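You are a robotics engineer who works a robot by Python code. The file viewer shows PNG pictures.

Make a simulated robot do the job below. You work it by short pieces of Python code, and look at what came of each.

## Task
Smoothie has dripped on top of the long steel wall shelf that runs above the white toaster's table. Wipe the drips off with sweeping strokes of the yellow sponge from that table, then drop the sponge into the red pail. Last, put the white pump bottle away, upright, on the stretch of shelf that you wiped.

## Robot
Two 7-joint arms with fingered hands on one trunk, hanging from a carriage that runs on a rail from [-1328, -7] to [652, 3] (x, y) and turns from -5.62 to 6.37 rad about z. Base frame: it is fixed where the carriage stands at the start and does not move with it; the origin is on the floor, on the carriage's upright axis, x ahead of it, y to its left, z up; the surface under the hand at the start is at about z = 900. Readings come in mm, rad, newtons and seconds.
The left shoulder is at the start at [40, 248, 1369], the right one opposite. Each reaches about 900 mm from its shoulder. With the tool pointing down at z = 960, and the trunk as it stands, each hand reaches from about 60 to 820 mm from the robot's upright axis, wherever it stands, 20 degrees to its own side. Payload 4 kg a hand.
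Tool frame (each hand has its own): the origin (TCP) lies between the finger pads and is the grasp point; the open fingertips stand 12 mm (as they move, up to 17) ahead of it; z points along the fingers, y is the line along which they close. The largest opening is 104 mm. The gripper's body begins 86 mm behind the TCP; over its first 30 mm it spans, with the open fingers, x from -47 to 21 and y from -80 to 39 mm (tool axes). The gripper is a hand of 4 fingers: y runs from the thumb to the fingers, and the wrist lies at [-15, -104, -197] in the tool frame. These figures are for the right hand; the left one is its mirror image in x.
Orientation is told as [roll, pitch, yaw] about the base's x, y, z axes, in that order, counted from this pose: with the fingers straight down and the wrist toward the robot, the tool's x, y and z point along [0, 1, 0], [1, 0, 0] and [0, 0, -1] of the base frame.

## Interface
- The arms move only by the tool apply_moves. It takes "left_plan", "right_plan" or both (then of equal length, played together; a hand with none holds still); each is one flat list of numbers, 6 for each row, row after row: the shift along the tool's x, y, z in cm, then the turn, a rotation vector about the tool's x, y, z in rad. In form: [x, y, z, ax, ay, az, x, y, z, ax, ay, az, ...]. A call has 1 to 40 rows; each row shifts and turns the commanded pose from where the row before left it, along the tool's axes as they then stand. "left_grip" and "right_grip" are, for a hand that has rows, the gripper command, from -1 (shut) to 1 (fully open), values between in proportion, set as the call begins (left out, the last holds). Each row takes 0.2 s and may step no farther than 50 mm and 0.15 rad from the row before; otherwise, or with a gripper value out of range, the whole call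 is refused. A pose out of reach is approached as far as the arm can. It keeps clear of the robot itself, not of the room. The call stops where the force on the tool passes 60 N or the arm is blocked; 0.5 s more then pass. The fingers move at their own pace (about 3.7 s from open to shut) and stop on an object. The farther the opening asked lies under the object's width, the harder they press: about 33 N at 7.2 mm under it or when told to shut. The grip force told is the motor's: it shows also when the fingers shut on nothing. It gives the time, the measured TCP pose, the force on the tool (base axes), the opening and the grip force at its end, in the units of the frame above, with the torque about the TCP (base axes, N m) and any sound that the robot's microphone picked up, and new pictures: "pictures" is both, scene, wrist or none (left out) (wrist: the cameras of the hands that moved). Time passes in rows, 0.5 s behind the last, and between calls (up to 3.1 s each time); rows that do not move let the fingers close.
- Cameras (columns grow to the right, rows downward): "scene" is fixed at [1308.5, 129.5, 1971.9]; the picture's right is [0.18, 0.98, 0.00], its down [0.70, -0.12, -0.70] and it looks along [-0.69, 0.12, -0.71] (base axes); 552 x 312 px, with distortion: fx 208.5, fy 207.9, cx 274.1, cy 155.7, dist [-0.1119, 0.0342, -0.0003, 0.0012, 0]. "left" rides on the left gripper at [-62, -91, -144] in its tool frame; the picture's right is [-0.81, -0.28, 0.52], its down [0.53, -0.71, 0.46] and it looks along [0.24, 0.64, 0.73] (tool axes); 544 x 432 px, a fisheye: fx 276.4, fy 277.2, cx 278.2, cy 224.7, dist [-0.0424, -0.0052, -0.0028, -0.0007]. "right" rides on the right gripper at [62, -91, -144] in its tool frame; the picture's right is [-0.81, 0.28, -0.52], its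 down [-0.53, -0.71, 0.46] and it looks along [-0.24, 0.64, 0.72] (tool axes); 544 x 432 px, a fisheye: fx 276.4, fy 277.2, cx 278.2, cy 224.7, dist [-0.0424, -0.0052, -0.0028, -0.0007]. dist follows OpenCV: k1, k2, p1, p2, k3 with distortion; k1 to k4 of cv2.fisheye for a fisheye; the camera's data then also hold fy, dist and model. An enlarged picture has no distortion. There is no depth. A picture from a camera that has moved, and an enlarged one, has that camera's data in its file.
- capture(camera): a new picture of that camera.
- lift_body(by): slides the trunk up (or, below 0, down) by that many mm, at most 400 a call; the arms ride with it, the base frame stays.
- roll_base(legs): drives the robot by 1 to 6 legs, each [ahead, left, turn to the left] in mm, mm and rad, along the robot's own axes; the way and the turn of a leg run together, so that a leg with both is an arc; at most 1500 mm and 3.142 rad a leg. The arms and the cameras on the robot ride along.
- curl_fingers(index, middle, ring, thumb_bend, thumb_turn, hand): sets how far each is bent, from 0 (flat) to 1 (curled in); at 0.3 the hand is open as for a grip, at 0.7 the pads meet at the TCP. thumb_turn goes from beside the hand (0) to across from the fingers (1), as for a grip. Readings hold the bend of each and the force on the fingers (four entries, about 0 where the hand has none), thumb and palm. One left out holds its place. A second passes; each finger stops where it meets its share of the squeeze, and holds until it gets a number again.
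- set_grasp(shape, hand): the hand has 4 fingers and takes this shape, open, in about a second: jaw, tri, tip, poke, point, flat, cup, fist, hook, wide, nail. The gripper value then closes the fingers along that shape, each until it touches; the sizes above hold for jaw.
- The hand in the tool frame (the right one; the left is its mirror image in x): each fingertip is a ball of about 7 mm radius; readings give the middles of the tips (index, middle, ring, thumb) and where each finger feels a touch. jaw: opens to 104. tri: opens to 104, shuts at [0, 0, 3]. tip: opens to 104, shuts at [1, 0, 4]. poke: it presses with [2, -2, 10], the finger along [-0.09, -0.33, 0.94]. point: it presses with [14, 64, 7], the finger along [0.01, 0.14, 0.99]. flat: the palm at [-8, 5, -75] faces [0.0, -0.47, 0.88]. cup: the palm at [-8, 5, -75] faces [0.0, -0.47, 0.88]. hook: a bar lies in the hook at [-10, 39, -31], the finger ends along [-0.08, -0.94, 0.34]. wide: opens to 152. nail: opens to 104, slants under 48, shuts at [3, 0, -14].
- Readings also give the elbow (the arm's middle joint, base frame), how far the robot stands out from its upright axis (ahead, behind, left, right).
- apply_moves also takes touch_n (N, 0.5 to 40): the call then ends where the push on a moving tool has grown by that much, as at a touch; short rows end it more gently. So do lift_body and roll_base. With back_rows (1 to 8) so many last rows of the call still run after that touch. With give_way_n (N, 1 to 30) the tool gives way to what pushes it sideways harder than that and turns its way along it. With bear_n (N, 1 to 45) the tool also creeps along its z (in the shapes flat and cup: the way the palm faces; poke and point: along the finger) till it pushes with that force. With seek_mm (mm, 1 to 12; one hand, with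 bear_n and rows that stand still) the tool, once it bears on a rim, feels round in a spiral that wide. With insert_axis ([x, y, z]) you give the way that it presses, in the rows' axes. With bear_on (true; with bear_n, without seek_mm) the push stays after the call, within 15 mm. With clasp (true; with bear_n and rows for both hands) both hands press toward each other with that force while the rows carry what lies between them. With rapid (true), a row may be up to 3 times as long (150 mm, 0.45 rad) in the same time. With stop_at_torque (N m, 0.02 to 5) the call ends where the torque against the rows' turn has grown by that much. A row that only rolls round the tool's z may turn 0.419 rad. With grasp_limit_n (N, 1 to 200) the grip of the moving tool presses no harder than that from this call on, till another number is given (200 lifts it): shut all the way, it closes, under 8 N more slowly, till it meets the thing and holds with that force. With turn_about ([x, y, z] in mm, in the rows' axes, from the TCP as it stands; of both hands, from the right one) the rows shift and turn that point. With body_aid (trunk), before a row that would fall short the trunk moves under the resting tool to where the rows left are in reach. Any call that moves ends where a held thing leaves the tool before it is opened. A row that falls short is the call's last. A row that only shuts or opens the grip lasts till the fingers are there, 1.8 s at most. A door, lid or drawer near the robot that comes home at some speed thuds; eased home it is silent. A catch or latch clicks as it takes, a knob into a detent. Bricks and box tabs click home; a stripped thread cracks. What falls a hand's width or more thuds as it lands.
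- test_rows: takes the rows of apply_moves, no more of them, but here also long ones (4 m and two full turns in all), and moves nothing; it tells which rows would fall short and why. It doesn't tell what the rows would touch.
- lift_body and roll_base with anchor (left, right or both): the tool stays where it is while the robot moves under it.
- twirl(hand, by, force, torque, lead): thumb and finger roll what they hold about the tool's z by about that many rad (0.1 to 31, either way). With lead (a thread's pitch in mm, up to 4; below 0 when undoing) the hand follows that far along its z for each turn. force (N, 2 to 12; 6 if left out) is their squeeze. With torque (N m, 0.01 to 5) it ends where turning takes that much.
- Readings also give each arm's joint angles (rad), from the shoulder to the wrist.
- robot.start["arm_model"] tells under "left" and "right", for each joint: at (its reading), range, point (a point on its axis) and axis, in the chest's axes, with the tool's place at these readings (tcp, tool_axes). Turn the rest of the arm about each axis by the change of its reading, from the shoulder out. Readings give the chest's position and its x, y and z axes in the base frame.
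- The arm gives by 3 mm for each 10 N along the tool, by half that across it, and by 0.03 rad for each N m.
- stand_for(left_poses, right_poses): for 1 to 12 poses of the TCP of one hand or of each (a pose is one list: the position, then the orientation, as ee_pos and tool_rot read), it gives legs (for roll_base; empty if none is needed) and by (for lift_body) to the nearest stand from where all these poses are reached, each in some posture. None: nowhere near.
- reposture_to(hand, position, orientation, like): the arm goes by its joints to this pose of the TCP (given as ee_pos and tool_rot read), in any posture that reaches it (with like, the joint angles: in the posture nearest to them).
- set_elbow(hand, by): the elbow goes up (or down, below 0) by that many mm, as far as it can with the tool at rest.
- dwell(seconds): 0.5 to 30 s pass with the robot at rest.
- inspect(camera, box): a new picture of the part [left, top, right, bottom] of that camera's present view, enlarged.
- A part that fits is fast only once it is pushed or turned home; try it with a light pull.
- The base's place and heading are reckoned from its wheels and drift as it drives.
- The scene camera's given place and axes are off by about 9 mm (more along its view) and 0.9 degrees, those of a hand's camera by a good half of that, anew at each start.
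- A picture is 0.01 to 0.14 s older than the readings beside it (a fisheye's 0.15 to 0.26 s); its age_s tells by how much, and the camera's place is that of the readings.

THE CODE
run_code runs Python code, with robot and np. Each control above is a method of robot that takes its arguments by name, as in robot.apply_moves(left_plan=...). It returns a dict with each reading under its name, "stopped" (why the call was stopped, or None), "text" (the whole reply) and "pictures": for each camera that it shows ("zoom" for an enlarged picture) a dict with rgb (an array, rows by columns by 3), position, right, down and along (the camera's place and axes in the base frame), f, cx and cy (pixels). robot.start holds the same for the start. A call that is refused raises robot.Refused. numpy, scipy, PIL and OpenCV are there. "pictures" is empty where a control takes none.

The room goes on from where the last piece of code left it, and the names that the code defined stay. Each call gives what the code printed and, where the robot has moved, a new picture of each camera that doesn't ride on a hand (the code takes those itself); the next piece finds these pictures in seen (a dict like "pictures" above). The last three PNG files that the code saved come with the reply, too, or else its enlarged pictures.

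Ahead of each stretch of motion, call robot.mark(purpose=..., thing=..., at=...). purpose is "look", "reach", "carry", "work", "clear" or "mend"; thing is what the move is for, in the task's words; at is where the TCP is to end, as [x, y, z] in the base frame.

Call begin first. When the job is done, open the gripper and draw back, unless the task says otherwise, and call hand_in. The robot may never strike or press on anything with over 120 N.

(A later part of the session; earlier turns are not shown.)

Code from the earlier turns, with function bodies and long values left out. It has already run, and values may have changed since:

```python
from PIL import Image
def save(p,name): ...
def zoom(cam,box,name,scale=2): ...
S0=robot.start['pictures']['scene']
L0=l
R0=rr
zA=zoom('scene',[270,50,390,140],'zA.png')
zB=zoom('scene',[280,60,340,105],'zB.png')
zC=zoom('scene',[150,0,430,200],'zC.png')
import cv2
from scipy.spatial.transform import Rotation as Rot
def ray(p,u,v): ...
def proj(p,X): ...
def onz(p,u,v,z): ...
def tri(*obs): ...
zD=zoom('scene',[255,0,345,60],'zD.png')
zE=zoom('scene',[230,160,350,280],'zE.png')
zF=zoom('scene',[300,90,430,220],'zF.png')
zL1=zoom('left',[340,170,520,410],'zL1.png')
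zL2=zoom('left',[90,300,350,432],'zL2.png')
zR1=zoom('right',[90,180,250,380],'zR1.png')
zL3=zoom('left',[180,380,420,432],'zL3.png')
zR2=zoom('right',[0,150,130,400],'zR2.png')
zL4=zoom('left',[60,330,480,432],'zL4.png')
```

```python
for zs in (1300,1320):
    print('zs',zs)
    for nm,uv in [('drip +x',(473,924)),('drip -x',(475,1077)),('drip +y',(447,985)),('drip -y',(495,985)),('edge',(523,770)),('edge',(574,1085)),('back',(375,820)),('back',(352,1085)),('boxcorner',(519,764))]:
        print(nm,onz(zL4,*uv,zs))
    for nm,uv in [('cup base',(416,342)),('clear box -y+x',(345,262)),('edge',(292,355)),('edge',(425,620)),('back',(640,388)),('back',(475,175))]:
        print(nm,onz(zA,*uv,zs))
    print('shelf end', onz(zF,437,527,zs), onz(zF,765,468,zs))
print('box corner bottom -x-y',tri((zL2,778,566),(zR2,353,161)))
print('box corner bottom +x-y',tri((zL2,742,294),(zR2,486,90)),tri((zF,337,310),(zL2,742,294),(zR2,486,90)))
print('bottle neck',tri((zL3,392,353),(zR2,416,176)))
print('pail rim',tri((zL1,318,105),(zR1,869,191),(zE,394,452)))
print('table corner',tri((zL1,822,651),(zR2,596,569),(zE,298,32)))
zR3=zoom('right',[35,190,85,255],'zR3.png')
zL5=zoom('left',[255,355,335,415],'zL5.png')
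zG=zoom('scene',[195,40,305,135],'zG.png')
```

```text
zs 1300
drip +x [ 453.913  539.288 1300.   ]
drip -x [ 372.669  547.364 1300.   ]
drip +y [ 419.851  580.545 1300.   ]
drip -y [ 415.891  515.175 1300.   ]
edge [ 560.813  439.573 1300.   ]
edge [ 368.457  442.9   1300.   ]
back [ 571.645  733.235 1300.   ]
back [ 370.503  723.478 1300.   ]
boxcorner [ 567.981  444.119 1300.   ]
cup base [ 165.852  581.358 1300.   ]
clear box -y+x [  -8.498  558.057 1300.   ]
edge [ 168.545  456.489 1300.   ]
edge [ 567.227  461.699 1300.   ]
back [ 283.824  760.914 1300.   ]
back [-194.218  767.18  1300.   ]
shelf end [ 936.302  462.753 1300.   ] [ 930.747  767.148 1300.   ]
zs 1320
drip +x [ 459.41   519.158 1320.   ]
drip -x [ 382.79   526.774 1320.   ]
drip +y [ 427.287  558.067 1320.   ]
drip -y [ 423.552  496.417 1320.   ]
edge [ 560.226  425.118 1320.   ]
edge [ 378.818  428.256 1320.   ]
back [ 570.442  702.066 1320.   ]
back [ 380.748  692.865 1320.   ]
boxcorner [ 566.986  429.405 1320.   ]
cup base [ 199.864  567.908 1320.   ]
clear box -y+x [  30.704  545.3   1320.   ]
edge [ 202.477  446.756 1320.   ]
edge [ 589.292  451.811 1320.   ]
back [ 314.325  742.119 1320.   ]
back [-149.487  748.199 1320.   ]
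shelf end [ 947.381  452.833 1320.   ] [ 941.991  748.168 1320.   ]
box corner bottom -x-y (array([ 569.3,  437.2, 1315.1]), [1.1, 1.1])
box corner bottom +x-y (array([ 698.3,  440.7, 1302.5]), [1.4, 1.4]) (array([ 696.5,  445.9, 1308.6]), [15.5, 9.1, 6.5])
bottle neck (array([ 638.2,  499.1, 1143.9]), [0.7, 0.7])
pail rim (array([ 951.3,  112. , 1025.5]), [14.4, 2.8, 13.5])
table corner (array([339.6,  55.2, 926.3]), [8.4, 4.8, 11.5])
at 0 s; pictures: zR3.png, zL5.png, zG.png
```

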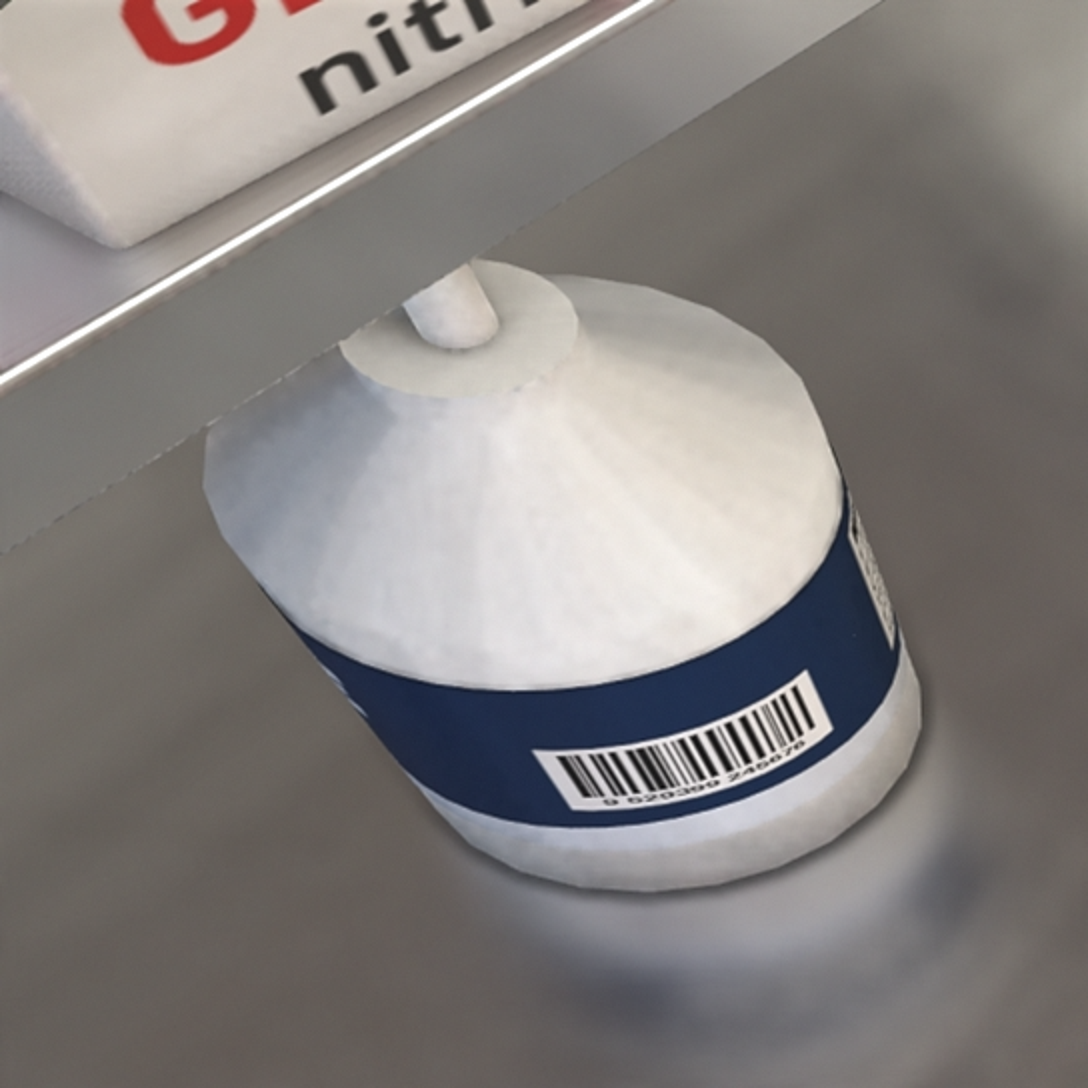

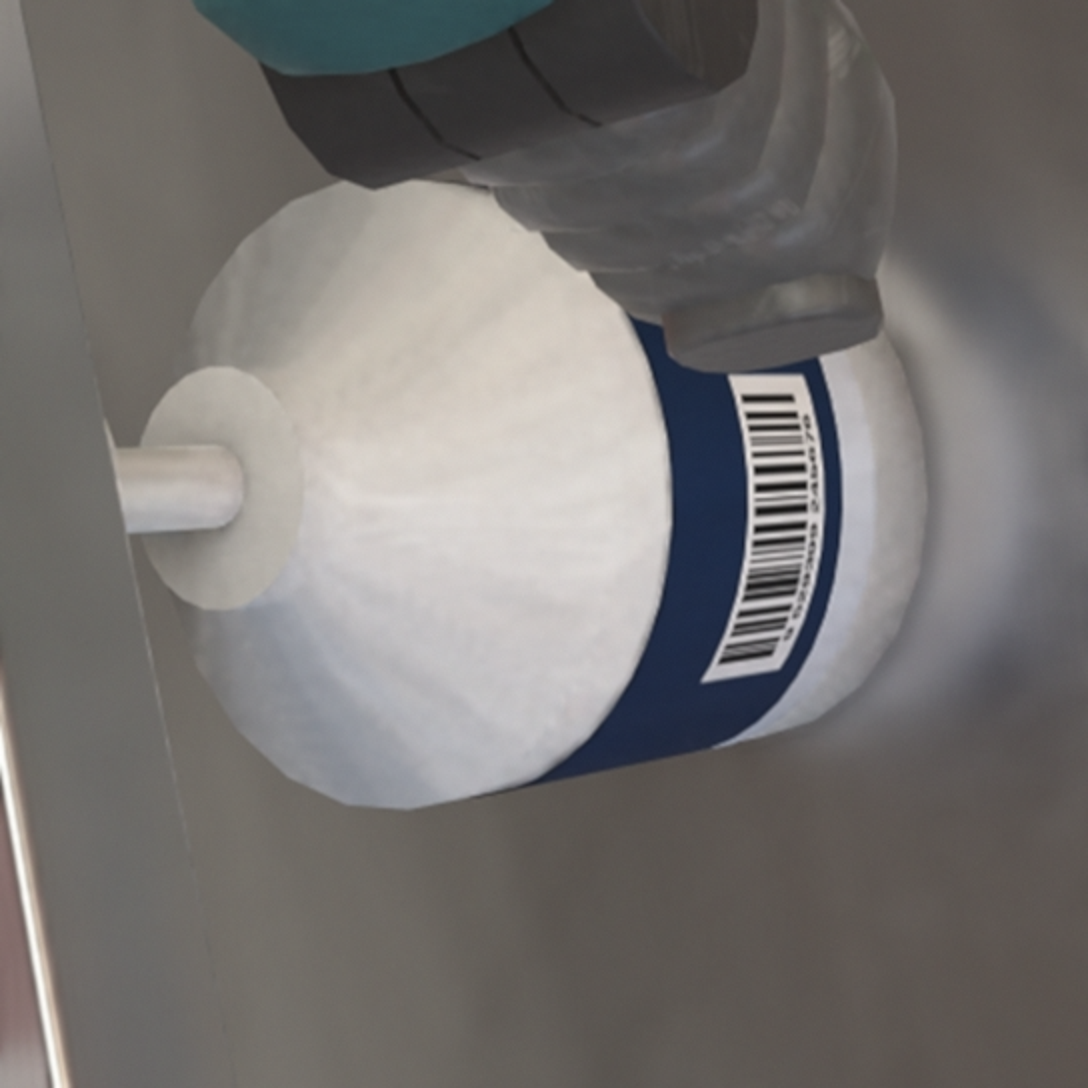

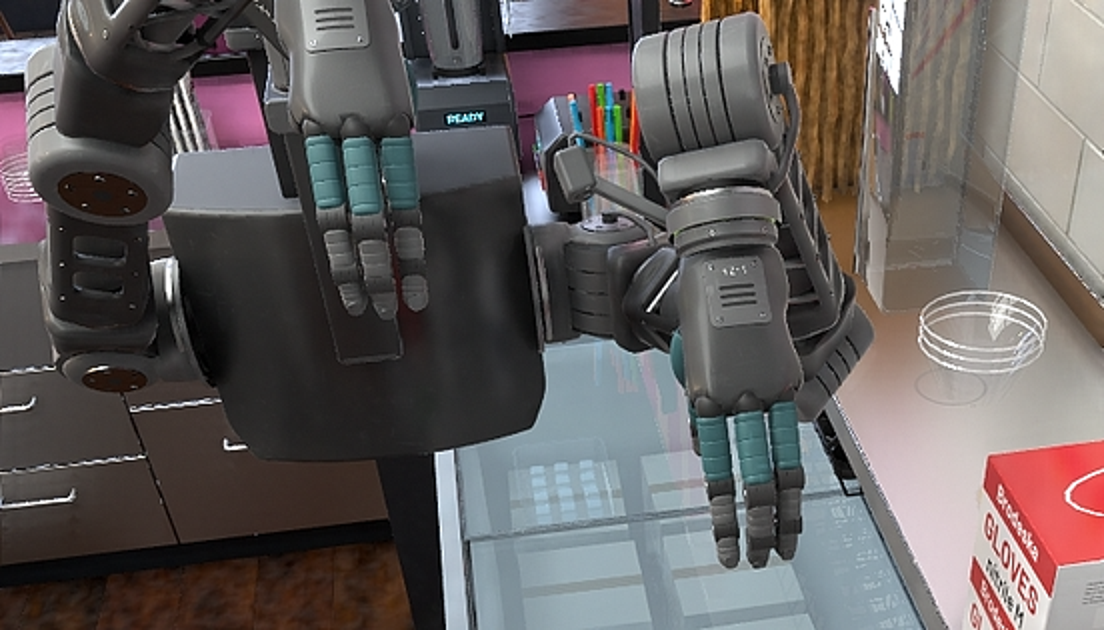

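```python
from PIL import ImageDraw
R0m=np.array([[0,1,0],[1,0,0],[0,0,-1.]]).T
def Rm(rpy): return Rot.from_euler('xyz',rpy).as_matrix()@R0m
def rpy(R): return Rot.from_matrix(R@R0m.T).as_euler('xyz')
def pose(st,h): return np.array(st[h+'_ee_pos'],float),Rm(st[h+'_tool_rot'])
def tips(st,h):
    p,R=pose(st,h); return np.array(st[h+'_fingertips'])@R.T+p
st=robot.start
def draw(z,pts,name,r=4,lines=None):
    im=Image.fromarray(z['rgb']); s=z.get('scale',1); im=im.resize((im.width*s,im.height*s),Image.BICUBIC); d=ImageDraw.Draw(im)
    if pts is not None and len(pts):
        for u,v in proj(z,pts): d.ellipse([u-r,v-r,u+r,v+r],outline=(255,255,0))
    for L in lines or []:
        d.line([tuple(x) for x in proj(z,L)],fill=(0,255,255))
    im.save(name)
zH=zoom('scene',[262,98,306,130],'zH.png'); draw(zH,tips(st,'left'),'zH.png'); print(proj(zH,tips(st,'left')))
zI=zoom('scene',[203,62,247,94],'zI.png'); draw(zI,tips(st,'right'),'zI.png'); print(proj(zI,tips(st,'right')))
zR4=zoom('right',[80,100,200,210],'zR4.png'); draw(zR4,np.vstack([tips(st,'left'),L0['position']]),'zR4.png'); print(proj(zR4,tips(st,'left')))
```

```text
[[379.864 547.486]
 [466.498 546.823]
 [555.57  522.382]
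 [310.237 208.001]]
[[588.427 461.514]
 [502.583 474.207]
 [408.135 464.126]
 [548.648 214.63 ]]
[[874.656 524.468]
 [808.095 480.613]
 [740.216 417.798]
 [469.275 820.608]]
at 0 s; pictures: zH.png, zI.png, zR4.png
```

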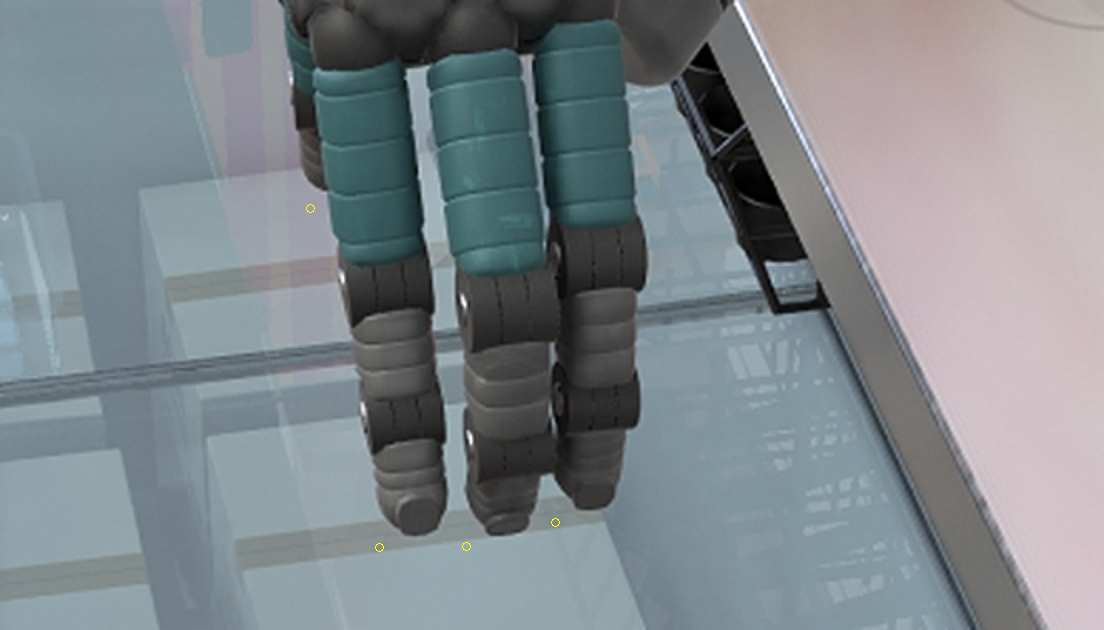

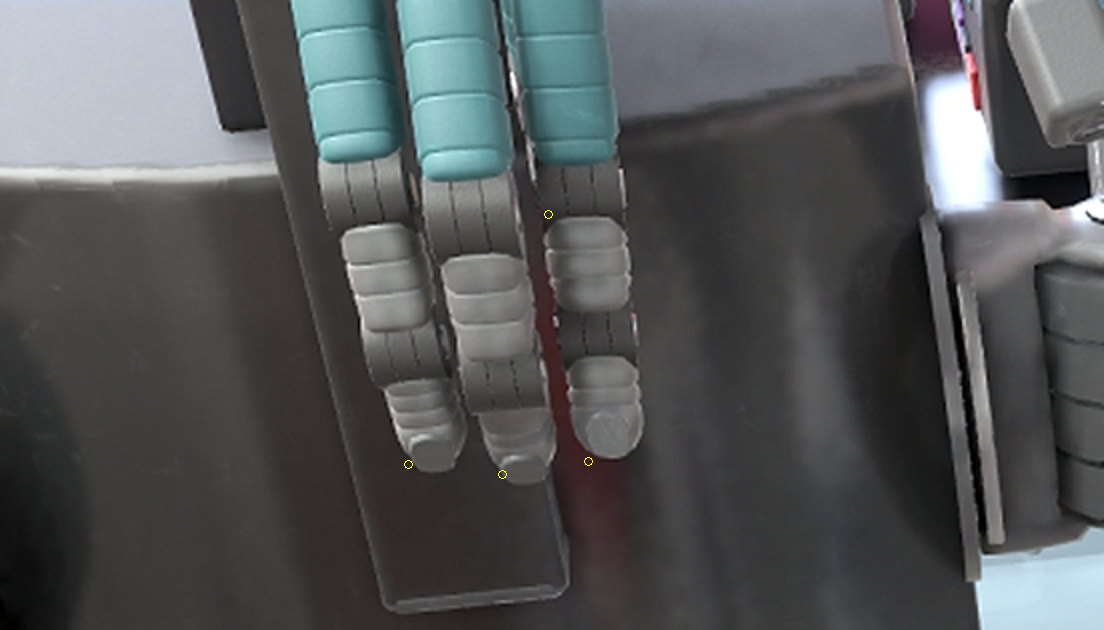

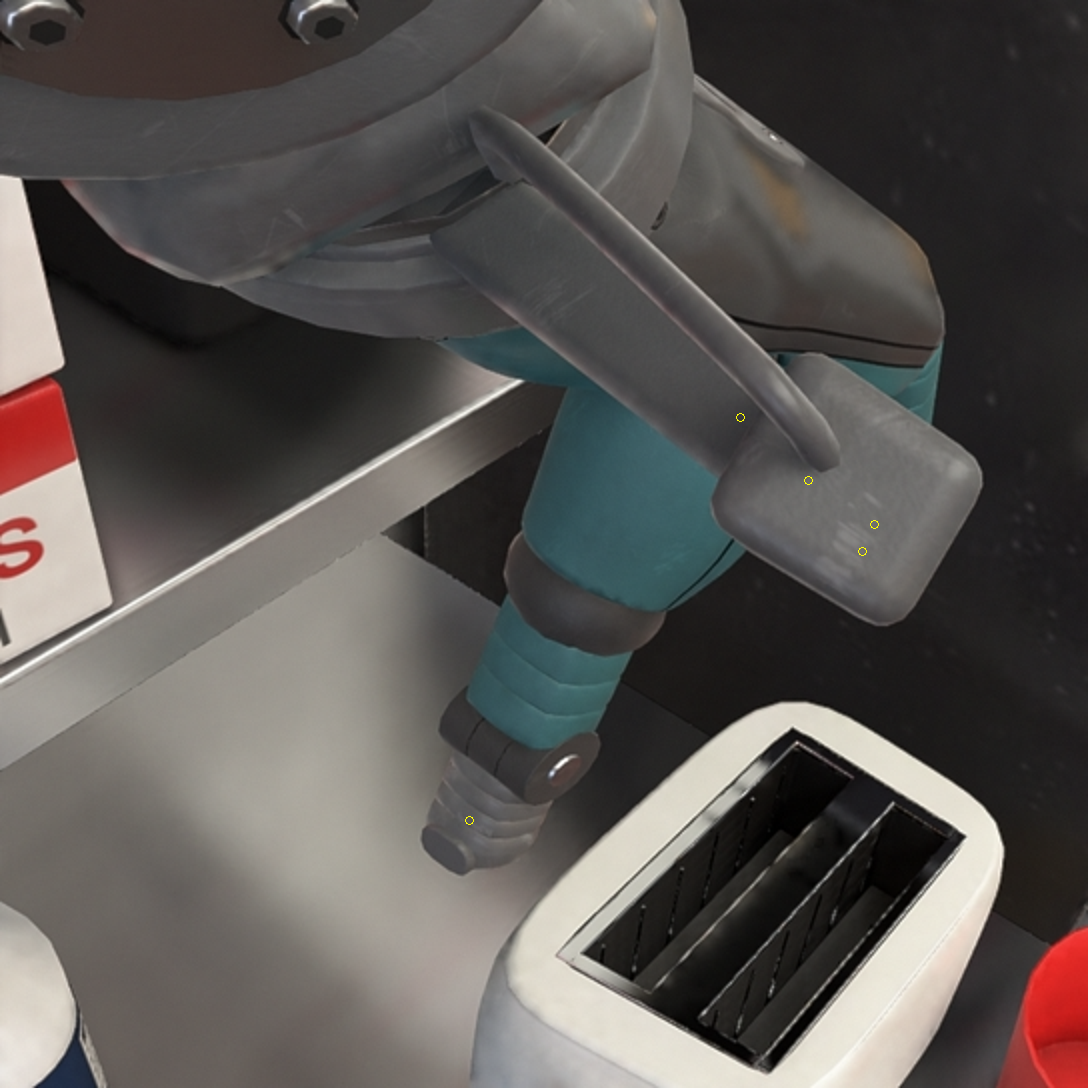

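```python
def zoomat(cam,X,half,name,pic=None):
    p=robot.capture(camera=cam)['pictures'][cam] if pic is None else pic
    u,v=proj(p,X)[0]; H,W=p['rgb'].shape[:2]
    hw=half*(W/H if cam=='scene' else 1)
    box=[int(max(0,u-hw)),int(max(0,v-half)),int(min(W,u+hw)),int(min(H,v+half))]
    return zoom(cam,box,name)
zS5=zoom('scene',[235,168,320,240],'zS5.png')
zL6=zoom('left',[390,260,490,380],'zL6.png')
zL7=zoom('left',[285,175,420,335],'zL7.png')
```

```text
at 0 s; pictures: zS5.png, zL6.png, zL7.png
```

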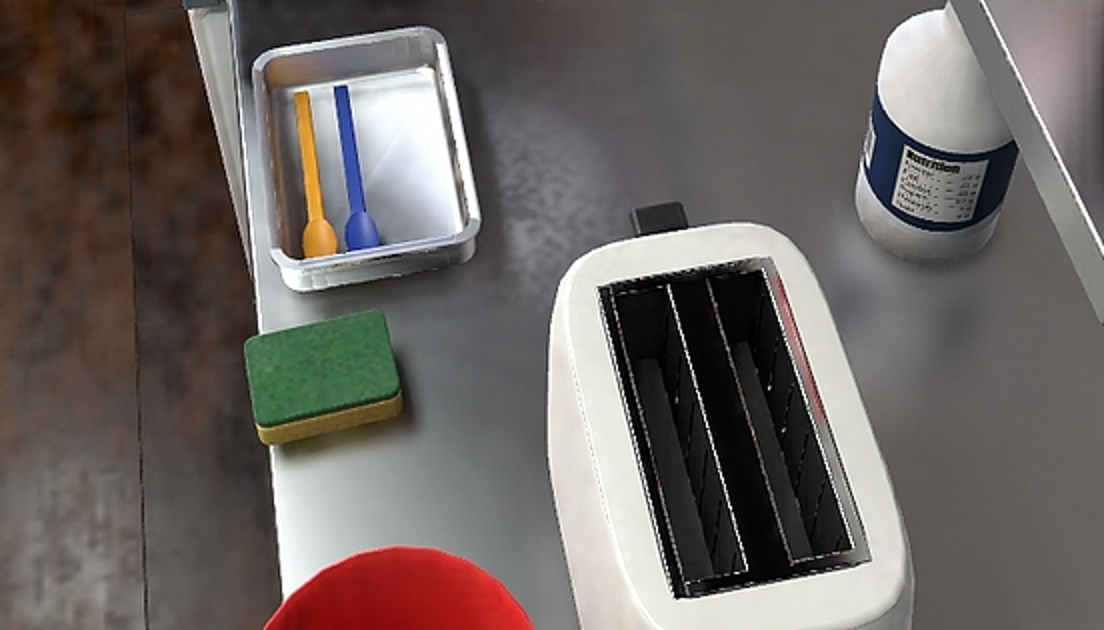

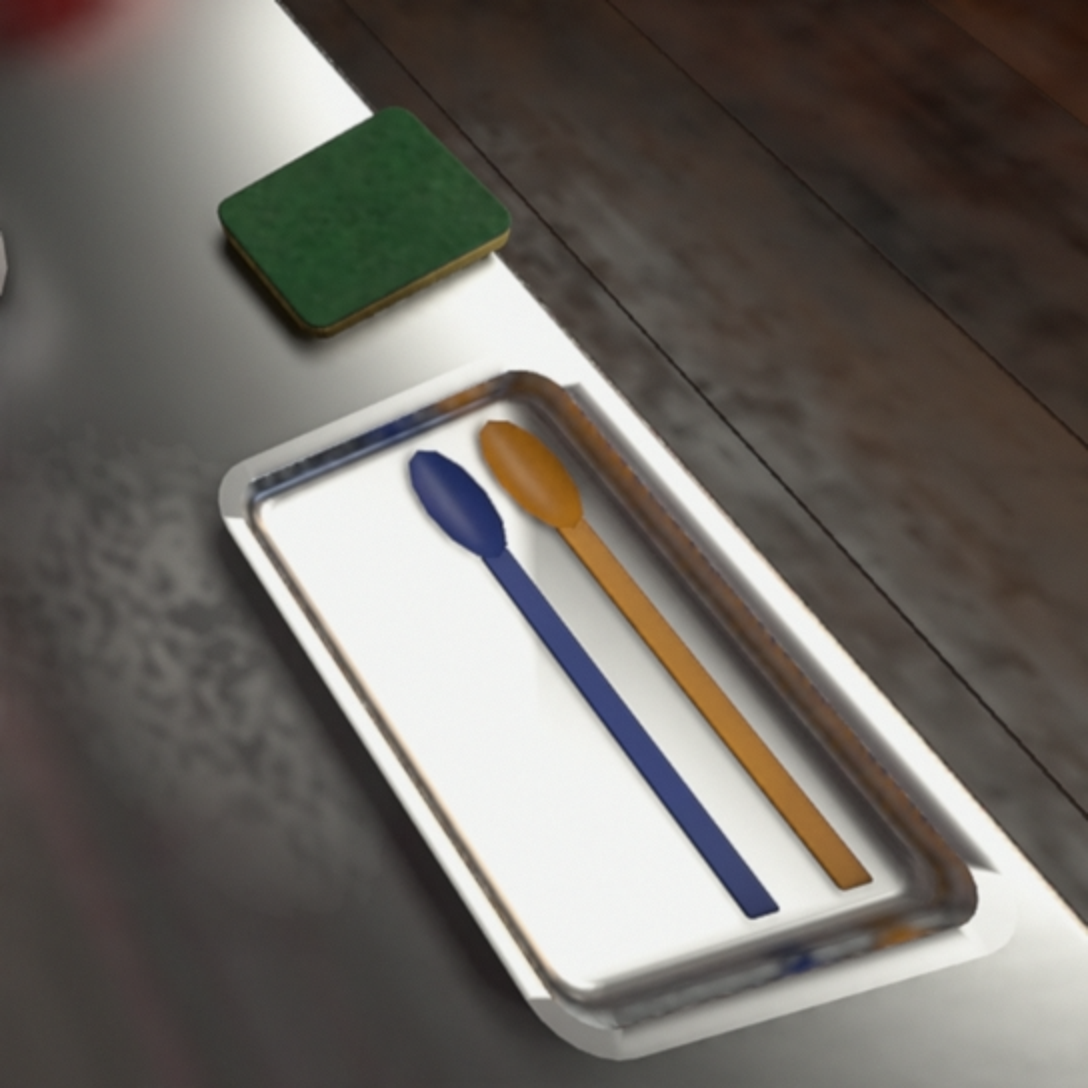

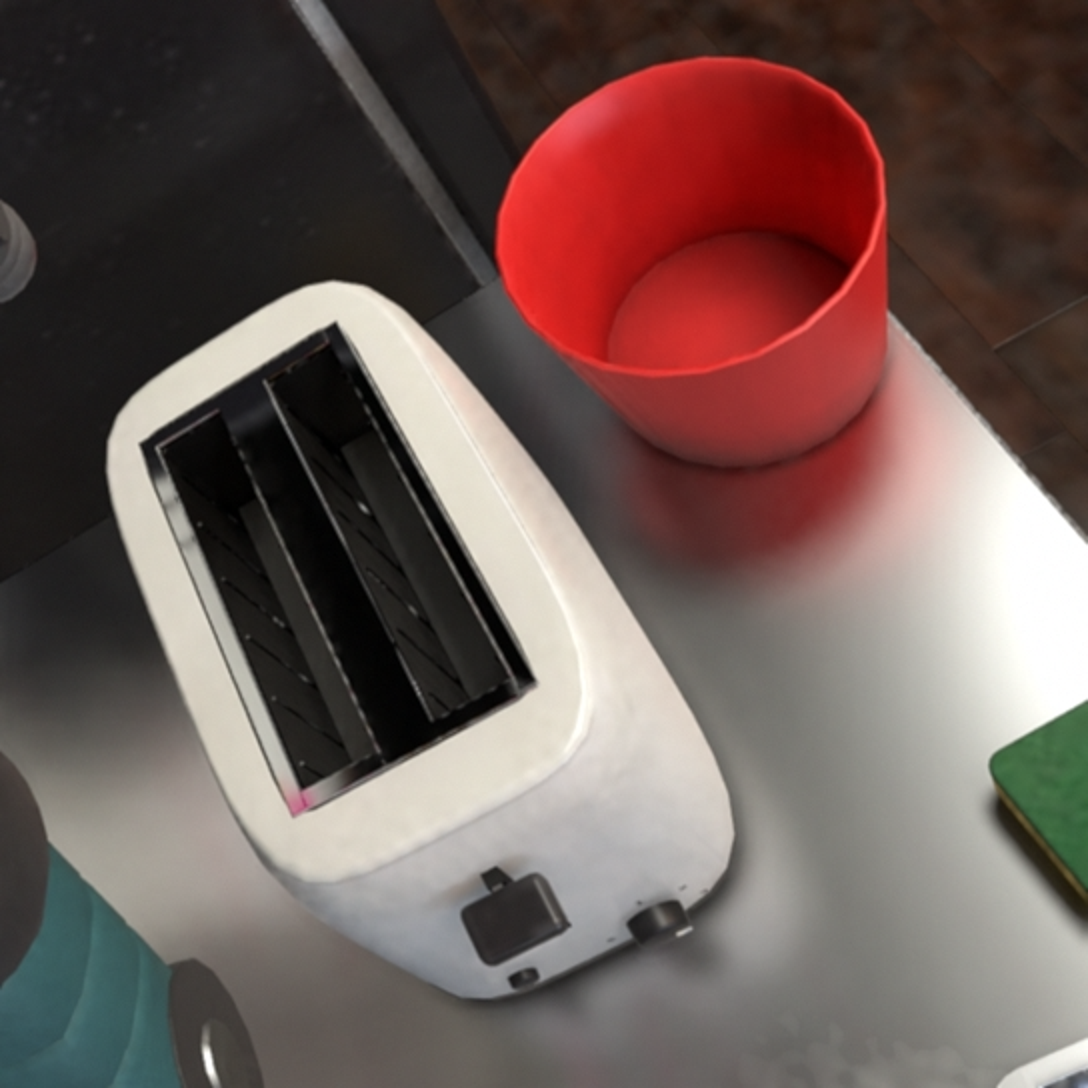

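```python
from scipy.optimize import least_squares
for z in (S0,zA,zB,zC,zD,zE,zF,zG,zH,zI,zS5): z['cam']='scene'
for z in (L0,zL1,zL2,zL3,zL4,zL5,zL6,zL7): z['cam']='left'
for z in (R0,zR1,zR2,zR3,zR4): z['cam']='right'
_zoom=zoom
def zoom(cam,box,name,scale=2):
    z=_zoom(cam,box,name,scale); z['cam']=cam; return z
CAL={c:np.zeros(6) for c in('scene','left','right')}
def C(p,cal=None):
    c=(cal or CAL)[p['cam']]
    M=np.stack([p['right'],p['down'],p['along']],1)
    q=dict(p); q['position']=p['position']+M@c[:3]; M2=M@Rot.from_rotvec(c[3:]).as_matrix()
    q['right'],q['down'],q['along']=M2.T
    return q
OBS={
 'blue_end':[(zS5,340,86),(zL6,764,912),(zR1,441,832)],
 'or_end':[(zS5,301,92),(zL6,857,884),(zR1,487,851)],
 'blue_neck':[(zS5,358,212),(zL6,494,555),(zR1,559,646)],
 'or_neck':[(zS5,317,219),(zL6,569,525),(zR1,600,664)],
 't--':[(zS5,597,287),(zL7,538,686),(zR4,767,1073)],
 't-+':[(zS5,772,257),(zL7,293,817),(zR4,556,957)],
 't++':[(zS5,872,562),(zL7,139,443),(zR4,793,728)],
 't+-':[(zS5,675,599),(zL7,336,321),(zR4,966,836)],
 's--':[(zS5,246,340),(zL6,510,225),(zR1,747,561)],
 's-+':[(zS5,381,310),(zL6,315,328),(zR1,634,511)],
 's++':[(zS5,400,387),(zL6,219,208),(zR1,677,439)],
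 's+-':[(zS5,258,422),(zL6,396,106),(zR1,784,486)],
 'boxtop--':[(zF,318,97),(zL2,465,628)],
 'boxtop-+':[(zF,541,69),(zL2,78,805)],
 'boxbot+-':[(zF,337,310),(zL2,742,294),(zR4,112,604)],
 'boxbot--':[(zL2,778,566),(zR3,120,248)],
 'neck':[(zL5,221,487),(zR3,459,327)],
 'tablecorner':[(zL1,822,651),(zR2,596,569),(zE,298,32)],
}
tl=tips(st,'left'); tr=tips(st,'right')
KNOWN=[(zH,411,497,tl[0],2),(zH,502,500,tl[1],2),(zH,591,476,tl[2],2),(zI,605,422,tr[0],2),(zI,519,447,tr[1],2),(zI,427,436,tr[2],2),(zR4,478,822,tl[3],2)]
ZPRI={'blue_end':(906,8)}
def BA(verbose=True):
    names=list(OBS); cams=list(CAL)
    x0=np.concatenate([CAL[c]*[1,1,1,500,500,500] for c in cams]+[tri(*[(C(p),u,v) for p,u,v in OBS[n]])[0] for n in names])
    def res(x):
        cal={c:x[6*i:6*i+6]/[1,1,1,500,500,500] for i,c in enumerate(cams)}; r=[]
        for c in cams:
            k=1 if c=='scene' else .55
            r+=list(cal[c]/(np.array([5,5,8,.01,.01,.01])*k))
        def e(p,u,v,X,sig=None):
            o,d=ray(C(p,cal),u,v); w=X-o; dist=w@d
            return list((w-d*dist)/(sig or (0.5+dist*0.001)))
        for i,n in enumerate(names):
            X=x[18+3*i:21+3*i]
            for p,u,v in OBS[n]: r+=e(p,u,v,X)
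            if n in ZPRI: r.append((X[2]-ZPRI[n][0])/ZPRI[n][1])
        for p,u,v,X,s in KNOWN: r+=e(p,u,v,X,s)
        return np.array(r)
    s=least_squares(res,x0,loss='soft_l1')
    for i,c in enumerate(cams): CAL[c]=s.x[6*i:6*i+6]/[1,1,1,500,500,500]
    P={n:s.x[18+3*i:21+3*i] for i,n in enumerate(names)}
    if verbose:
        print(s.cost,CAL)
        for n in names: print(n,P[n].round(1),tri(*[(C(p),u,v) for p,u,v in OBS[n]])[1])
    return P
P=BA()
print('pail rim',tri((C(zL7),692,216),(C(zR1),869,191),(C(zE),394,452)))
```

```text
9.719191624936641 {'scene': array([-1.488,  1.739,  4.346, -0.009, -0.01 ,  0.017]), 'left': array([-2.883,  0.751,  0.474, -0.001, -0.007, -0.002]), 'right': array([ 3.145,  0.554, -9.384, -0.   ,  0.   ,  0.002])}
blue_end [456.7 123.4 909. ] [0.1, 0.2, 0.1]
or_end [456.5  93.6 909.2] [0.2, 0.1, 0.1]
blue_neck [574.1 124.  911. ] [0.3, 0.5, 0.3]
or_neck [574.3  94.2 911.1] [0.1, 0.6, 0.7]
t-- [ 776.3  252.8 1091.9] [0.5, 0.3, 0.7]
t-+ [ 776.2  354.8 1091.1] [0.6, 0.2, 0.6]
t++ [ 958.4  355.  1089.9] [0.3, 0.5, 0.7]
t+- [ 958.1  253.1 1090.5] [0.1, 0.3, 0.3]
s-- [673.7  40.2 930.4] [1.0, 0.7, 0.6]
s-+ [668.9 129.9 931.7] [0.2, 0.4, 0.6]
s++ [728.8 132.8 934.2] [1.5, 0.9, 0.5]
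s+- [735.3  43.4 932.8] [0.7, 0.4, 0.3]
boxtop-- [ 575.8  446.6 1469.8] [0.1, 0.1]
boxtop-+ [ 573.6  675.2 1469.6] [0.0, 0.0]
boxbot+- [ 698.4  446.  1302.7] [1.3, 0.6, 0.7]
boxbot-- [ 569.7  446.9 1308.2] [0.2, 0.2]
neck [ 642.   519.  1121.9] [0.2, 0.2]
tablecorner [332.2  47.9 902.6] [1.1, 0.8, 0.3]
pail rim (array([ 956.7,  107.5, 1022. ]), [3.3, 3.6, 0.6])
at 0 s; pictures: none, as the robot has not moved
```

```python
def lineplane(p,a,b):
    o,d1=ray(C(p),*a); _,d2=ray(C(p),*b); n=np.cross(d1,d2); return o,n/np.linalg.norm(n)
def online(p,uv,p2,a,b):
    o2,n=lineplane(p2,a,b); o,d=ray(C(p),*uv); return o+d*((o2-o)@n)/(d@n)
print('pan +x outer rim',online(zL6,(300,437),zS5,(305,271),(455,243)),online(zL6,(400,393),zS5,(305,271),(455,243)),online(zR1,(600,550),zS5,(305,271),(455,243)))
print('pan -x outer rim',online(zL6,(700,1040),zS5,(275,50),(410,27)))
print('pan +y', onz(C(zL6),350,720,945),onz(C(zR1),400,650,945),onz(C(zS5),462,130,945))
def circ(c,r,z,n=48):
    a=np.linspace(0,2*np.pi,n); return np.stack([c[0]+r*np.cos(a),c[1]+r*np.sin(a),z+0*a],1)
def fitc(pts):
    pts=np.array(pts)[:,:2]; A=np.c_[2*pts,np.ones(len(pts))]; s=np.linalg.lstsq(A,(pts**2).sum(1),rcond=None)[0]; return s[:2],np.sqrt(s[2]+s[0]**2+s[1]**2)
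print('bottle base',fitc([onz(C(zR3),*q,902) for q in [(455,838),(560,885),(680,890),(790,862),(870,808),(918,735)]]+[onz(C(zS5),*q,902) for q in [(865,230),(895,255),(930,263),(965,258),(992,238)]]))
print('neck top',fitc([onz(C(zL5),*q,1122) for q in [(220,366),(303,487),(222,609),(140,450),(280,405),(275,575)]]))
for zz in (1015,1022,1030):
  print('pail',zz,fitc([onz(C(zL7),*q,zz) for q in [(497,240),(560,112),(720,57),(850,105),(886,200),(810,328),(660,376),(540,335)]]),fitc([onz(C(zE),*q,zz) for q in [(304,450),(395,359),(484,440),(400,546),(330,390),(455,515)]]))
bc=(642,519)
Ls=[circ(bc,55,z) for z in (902,950,1000,1050)]+[circ(bc,17,1122)]
draw(C(zS5),None,'a.png',lines=Ls);draw(C(zR3),None,'b.png',lines=Ls);draw(C(zL5),None,'c.png',lines=Ls)
zs=1305
for nm,uv in [('drip +x',(473,924)),('drip -x',(475,1077)),('drip +y',(447,985)),('drip -y',(495,985)),('edge',(523,770)),('edge',(574,1085)),('back',(375,820)),('back',(352,1085)),('boxcorner',(519,764))]:
    print(nm,onz(C(zL4),*uv,zs))
for nm,uv in [('cup base',(416,342)),('clear box -y+x',(345,262)),('edge',(292,355)),('edge',(425,620)),('back',(640,388)),('back',(475,175))]:
    print(nm,onz(C(zA),*uv,zs))
for zz in (1380,1400,1420): print('cup rim',zz,fitc([onz(C(zB),*q,zz) for q in [(506,372),(640,315),(773,380),(645,438)]]))
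```

```text
pan +x outer rim [633.126 161.34  940.759] [633.527 118.356 939.91 ] [633.293 135.756 940.144]
pan -x outer rim [437.517 166.279 942.214]
pan +y [542.483 206.168 945.   ] [531.032 204.354 945.   ] [542.394 205.302 945.   ]
bottle base (array([641.885, 523.73 ]), np.float64(49.07285963226146))
neck top (array([642.388, 519.292]), np.float64(17.474598515016357))
pail 1015 (array([966.358, 106.262]), np.float64(81.63932885397689)) (array([949.815, 107.309]), np.float64(80.62700872277038))
pail 1022 (array([961.796, 107.164]), np.float64(80.7424823481795)) (array([952.436, 107.464]), np.float64(80.03453117918416))
pail 1030 (array([956.582, 108.196]), np.float64(79.71751491299297)) (array([955.431, 107.641]), np.float64(79.35741398651132))
drip +x [ 454.459  539.711 1305.   ]
drip -x [ 374.02   547.022 1305.   ]
drip +y [ 420.455  580.454 1305.   ]
drip -y [ 416.999  515.404 1305.   ]
edge [ 560.953  441.475 1305.   ]
edge [ 370.648  443.252 1305.   ]
back [ 570.09   734.286 1305.   ]
back [ 370.544  722.415 1305.   ]
boxcorner [ 568.032  446.049 1305.   ]
cup base [ 209.381  556.858 1305.   ]
clear box -y+x [  41.802  534.99  1305.   ]
edge [ 207.308  437.517 1305.   ]
edge [ 591.438  441.469 1305.   ]
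back [ 328.407  726.875 1305.   ]
back [-125.502  732.997 1305.   ]
cup rim 1380 (array([222.815, 575.859]), np.float64(58.04929974765561))
cup rim 1400 (array([259.699, 560.628]), np.float64(56.073461037749944))
cup rim 1420 (array([296.582, 545.396]), np.float64(54.09762232783861))
at 0 s; pictures: a.png, b.png, c.png
```

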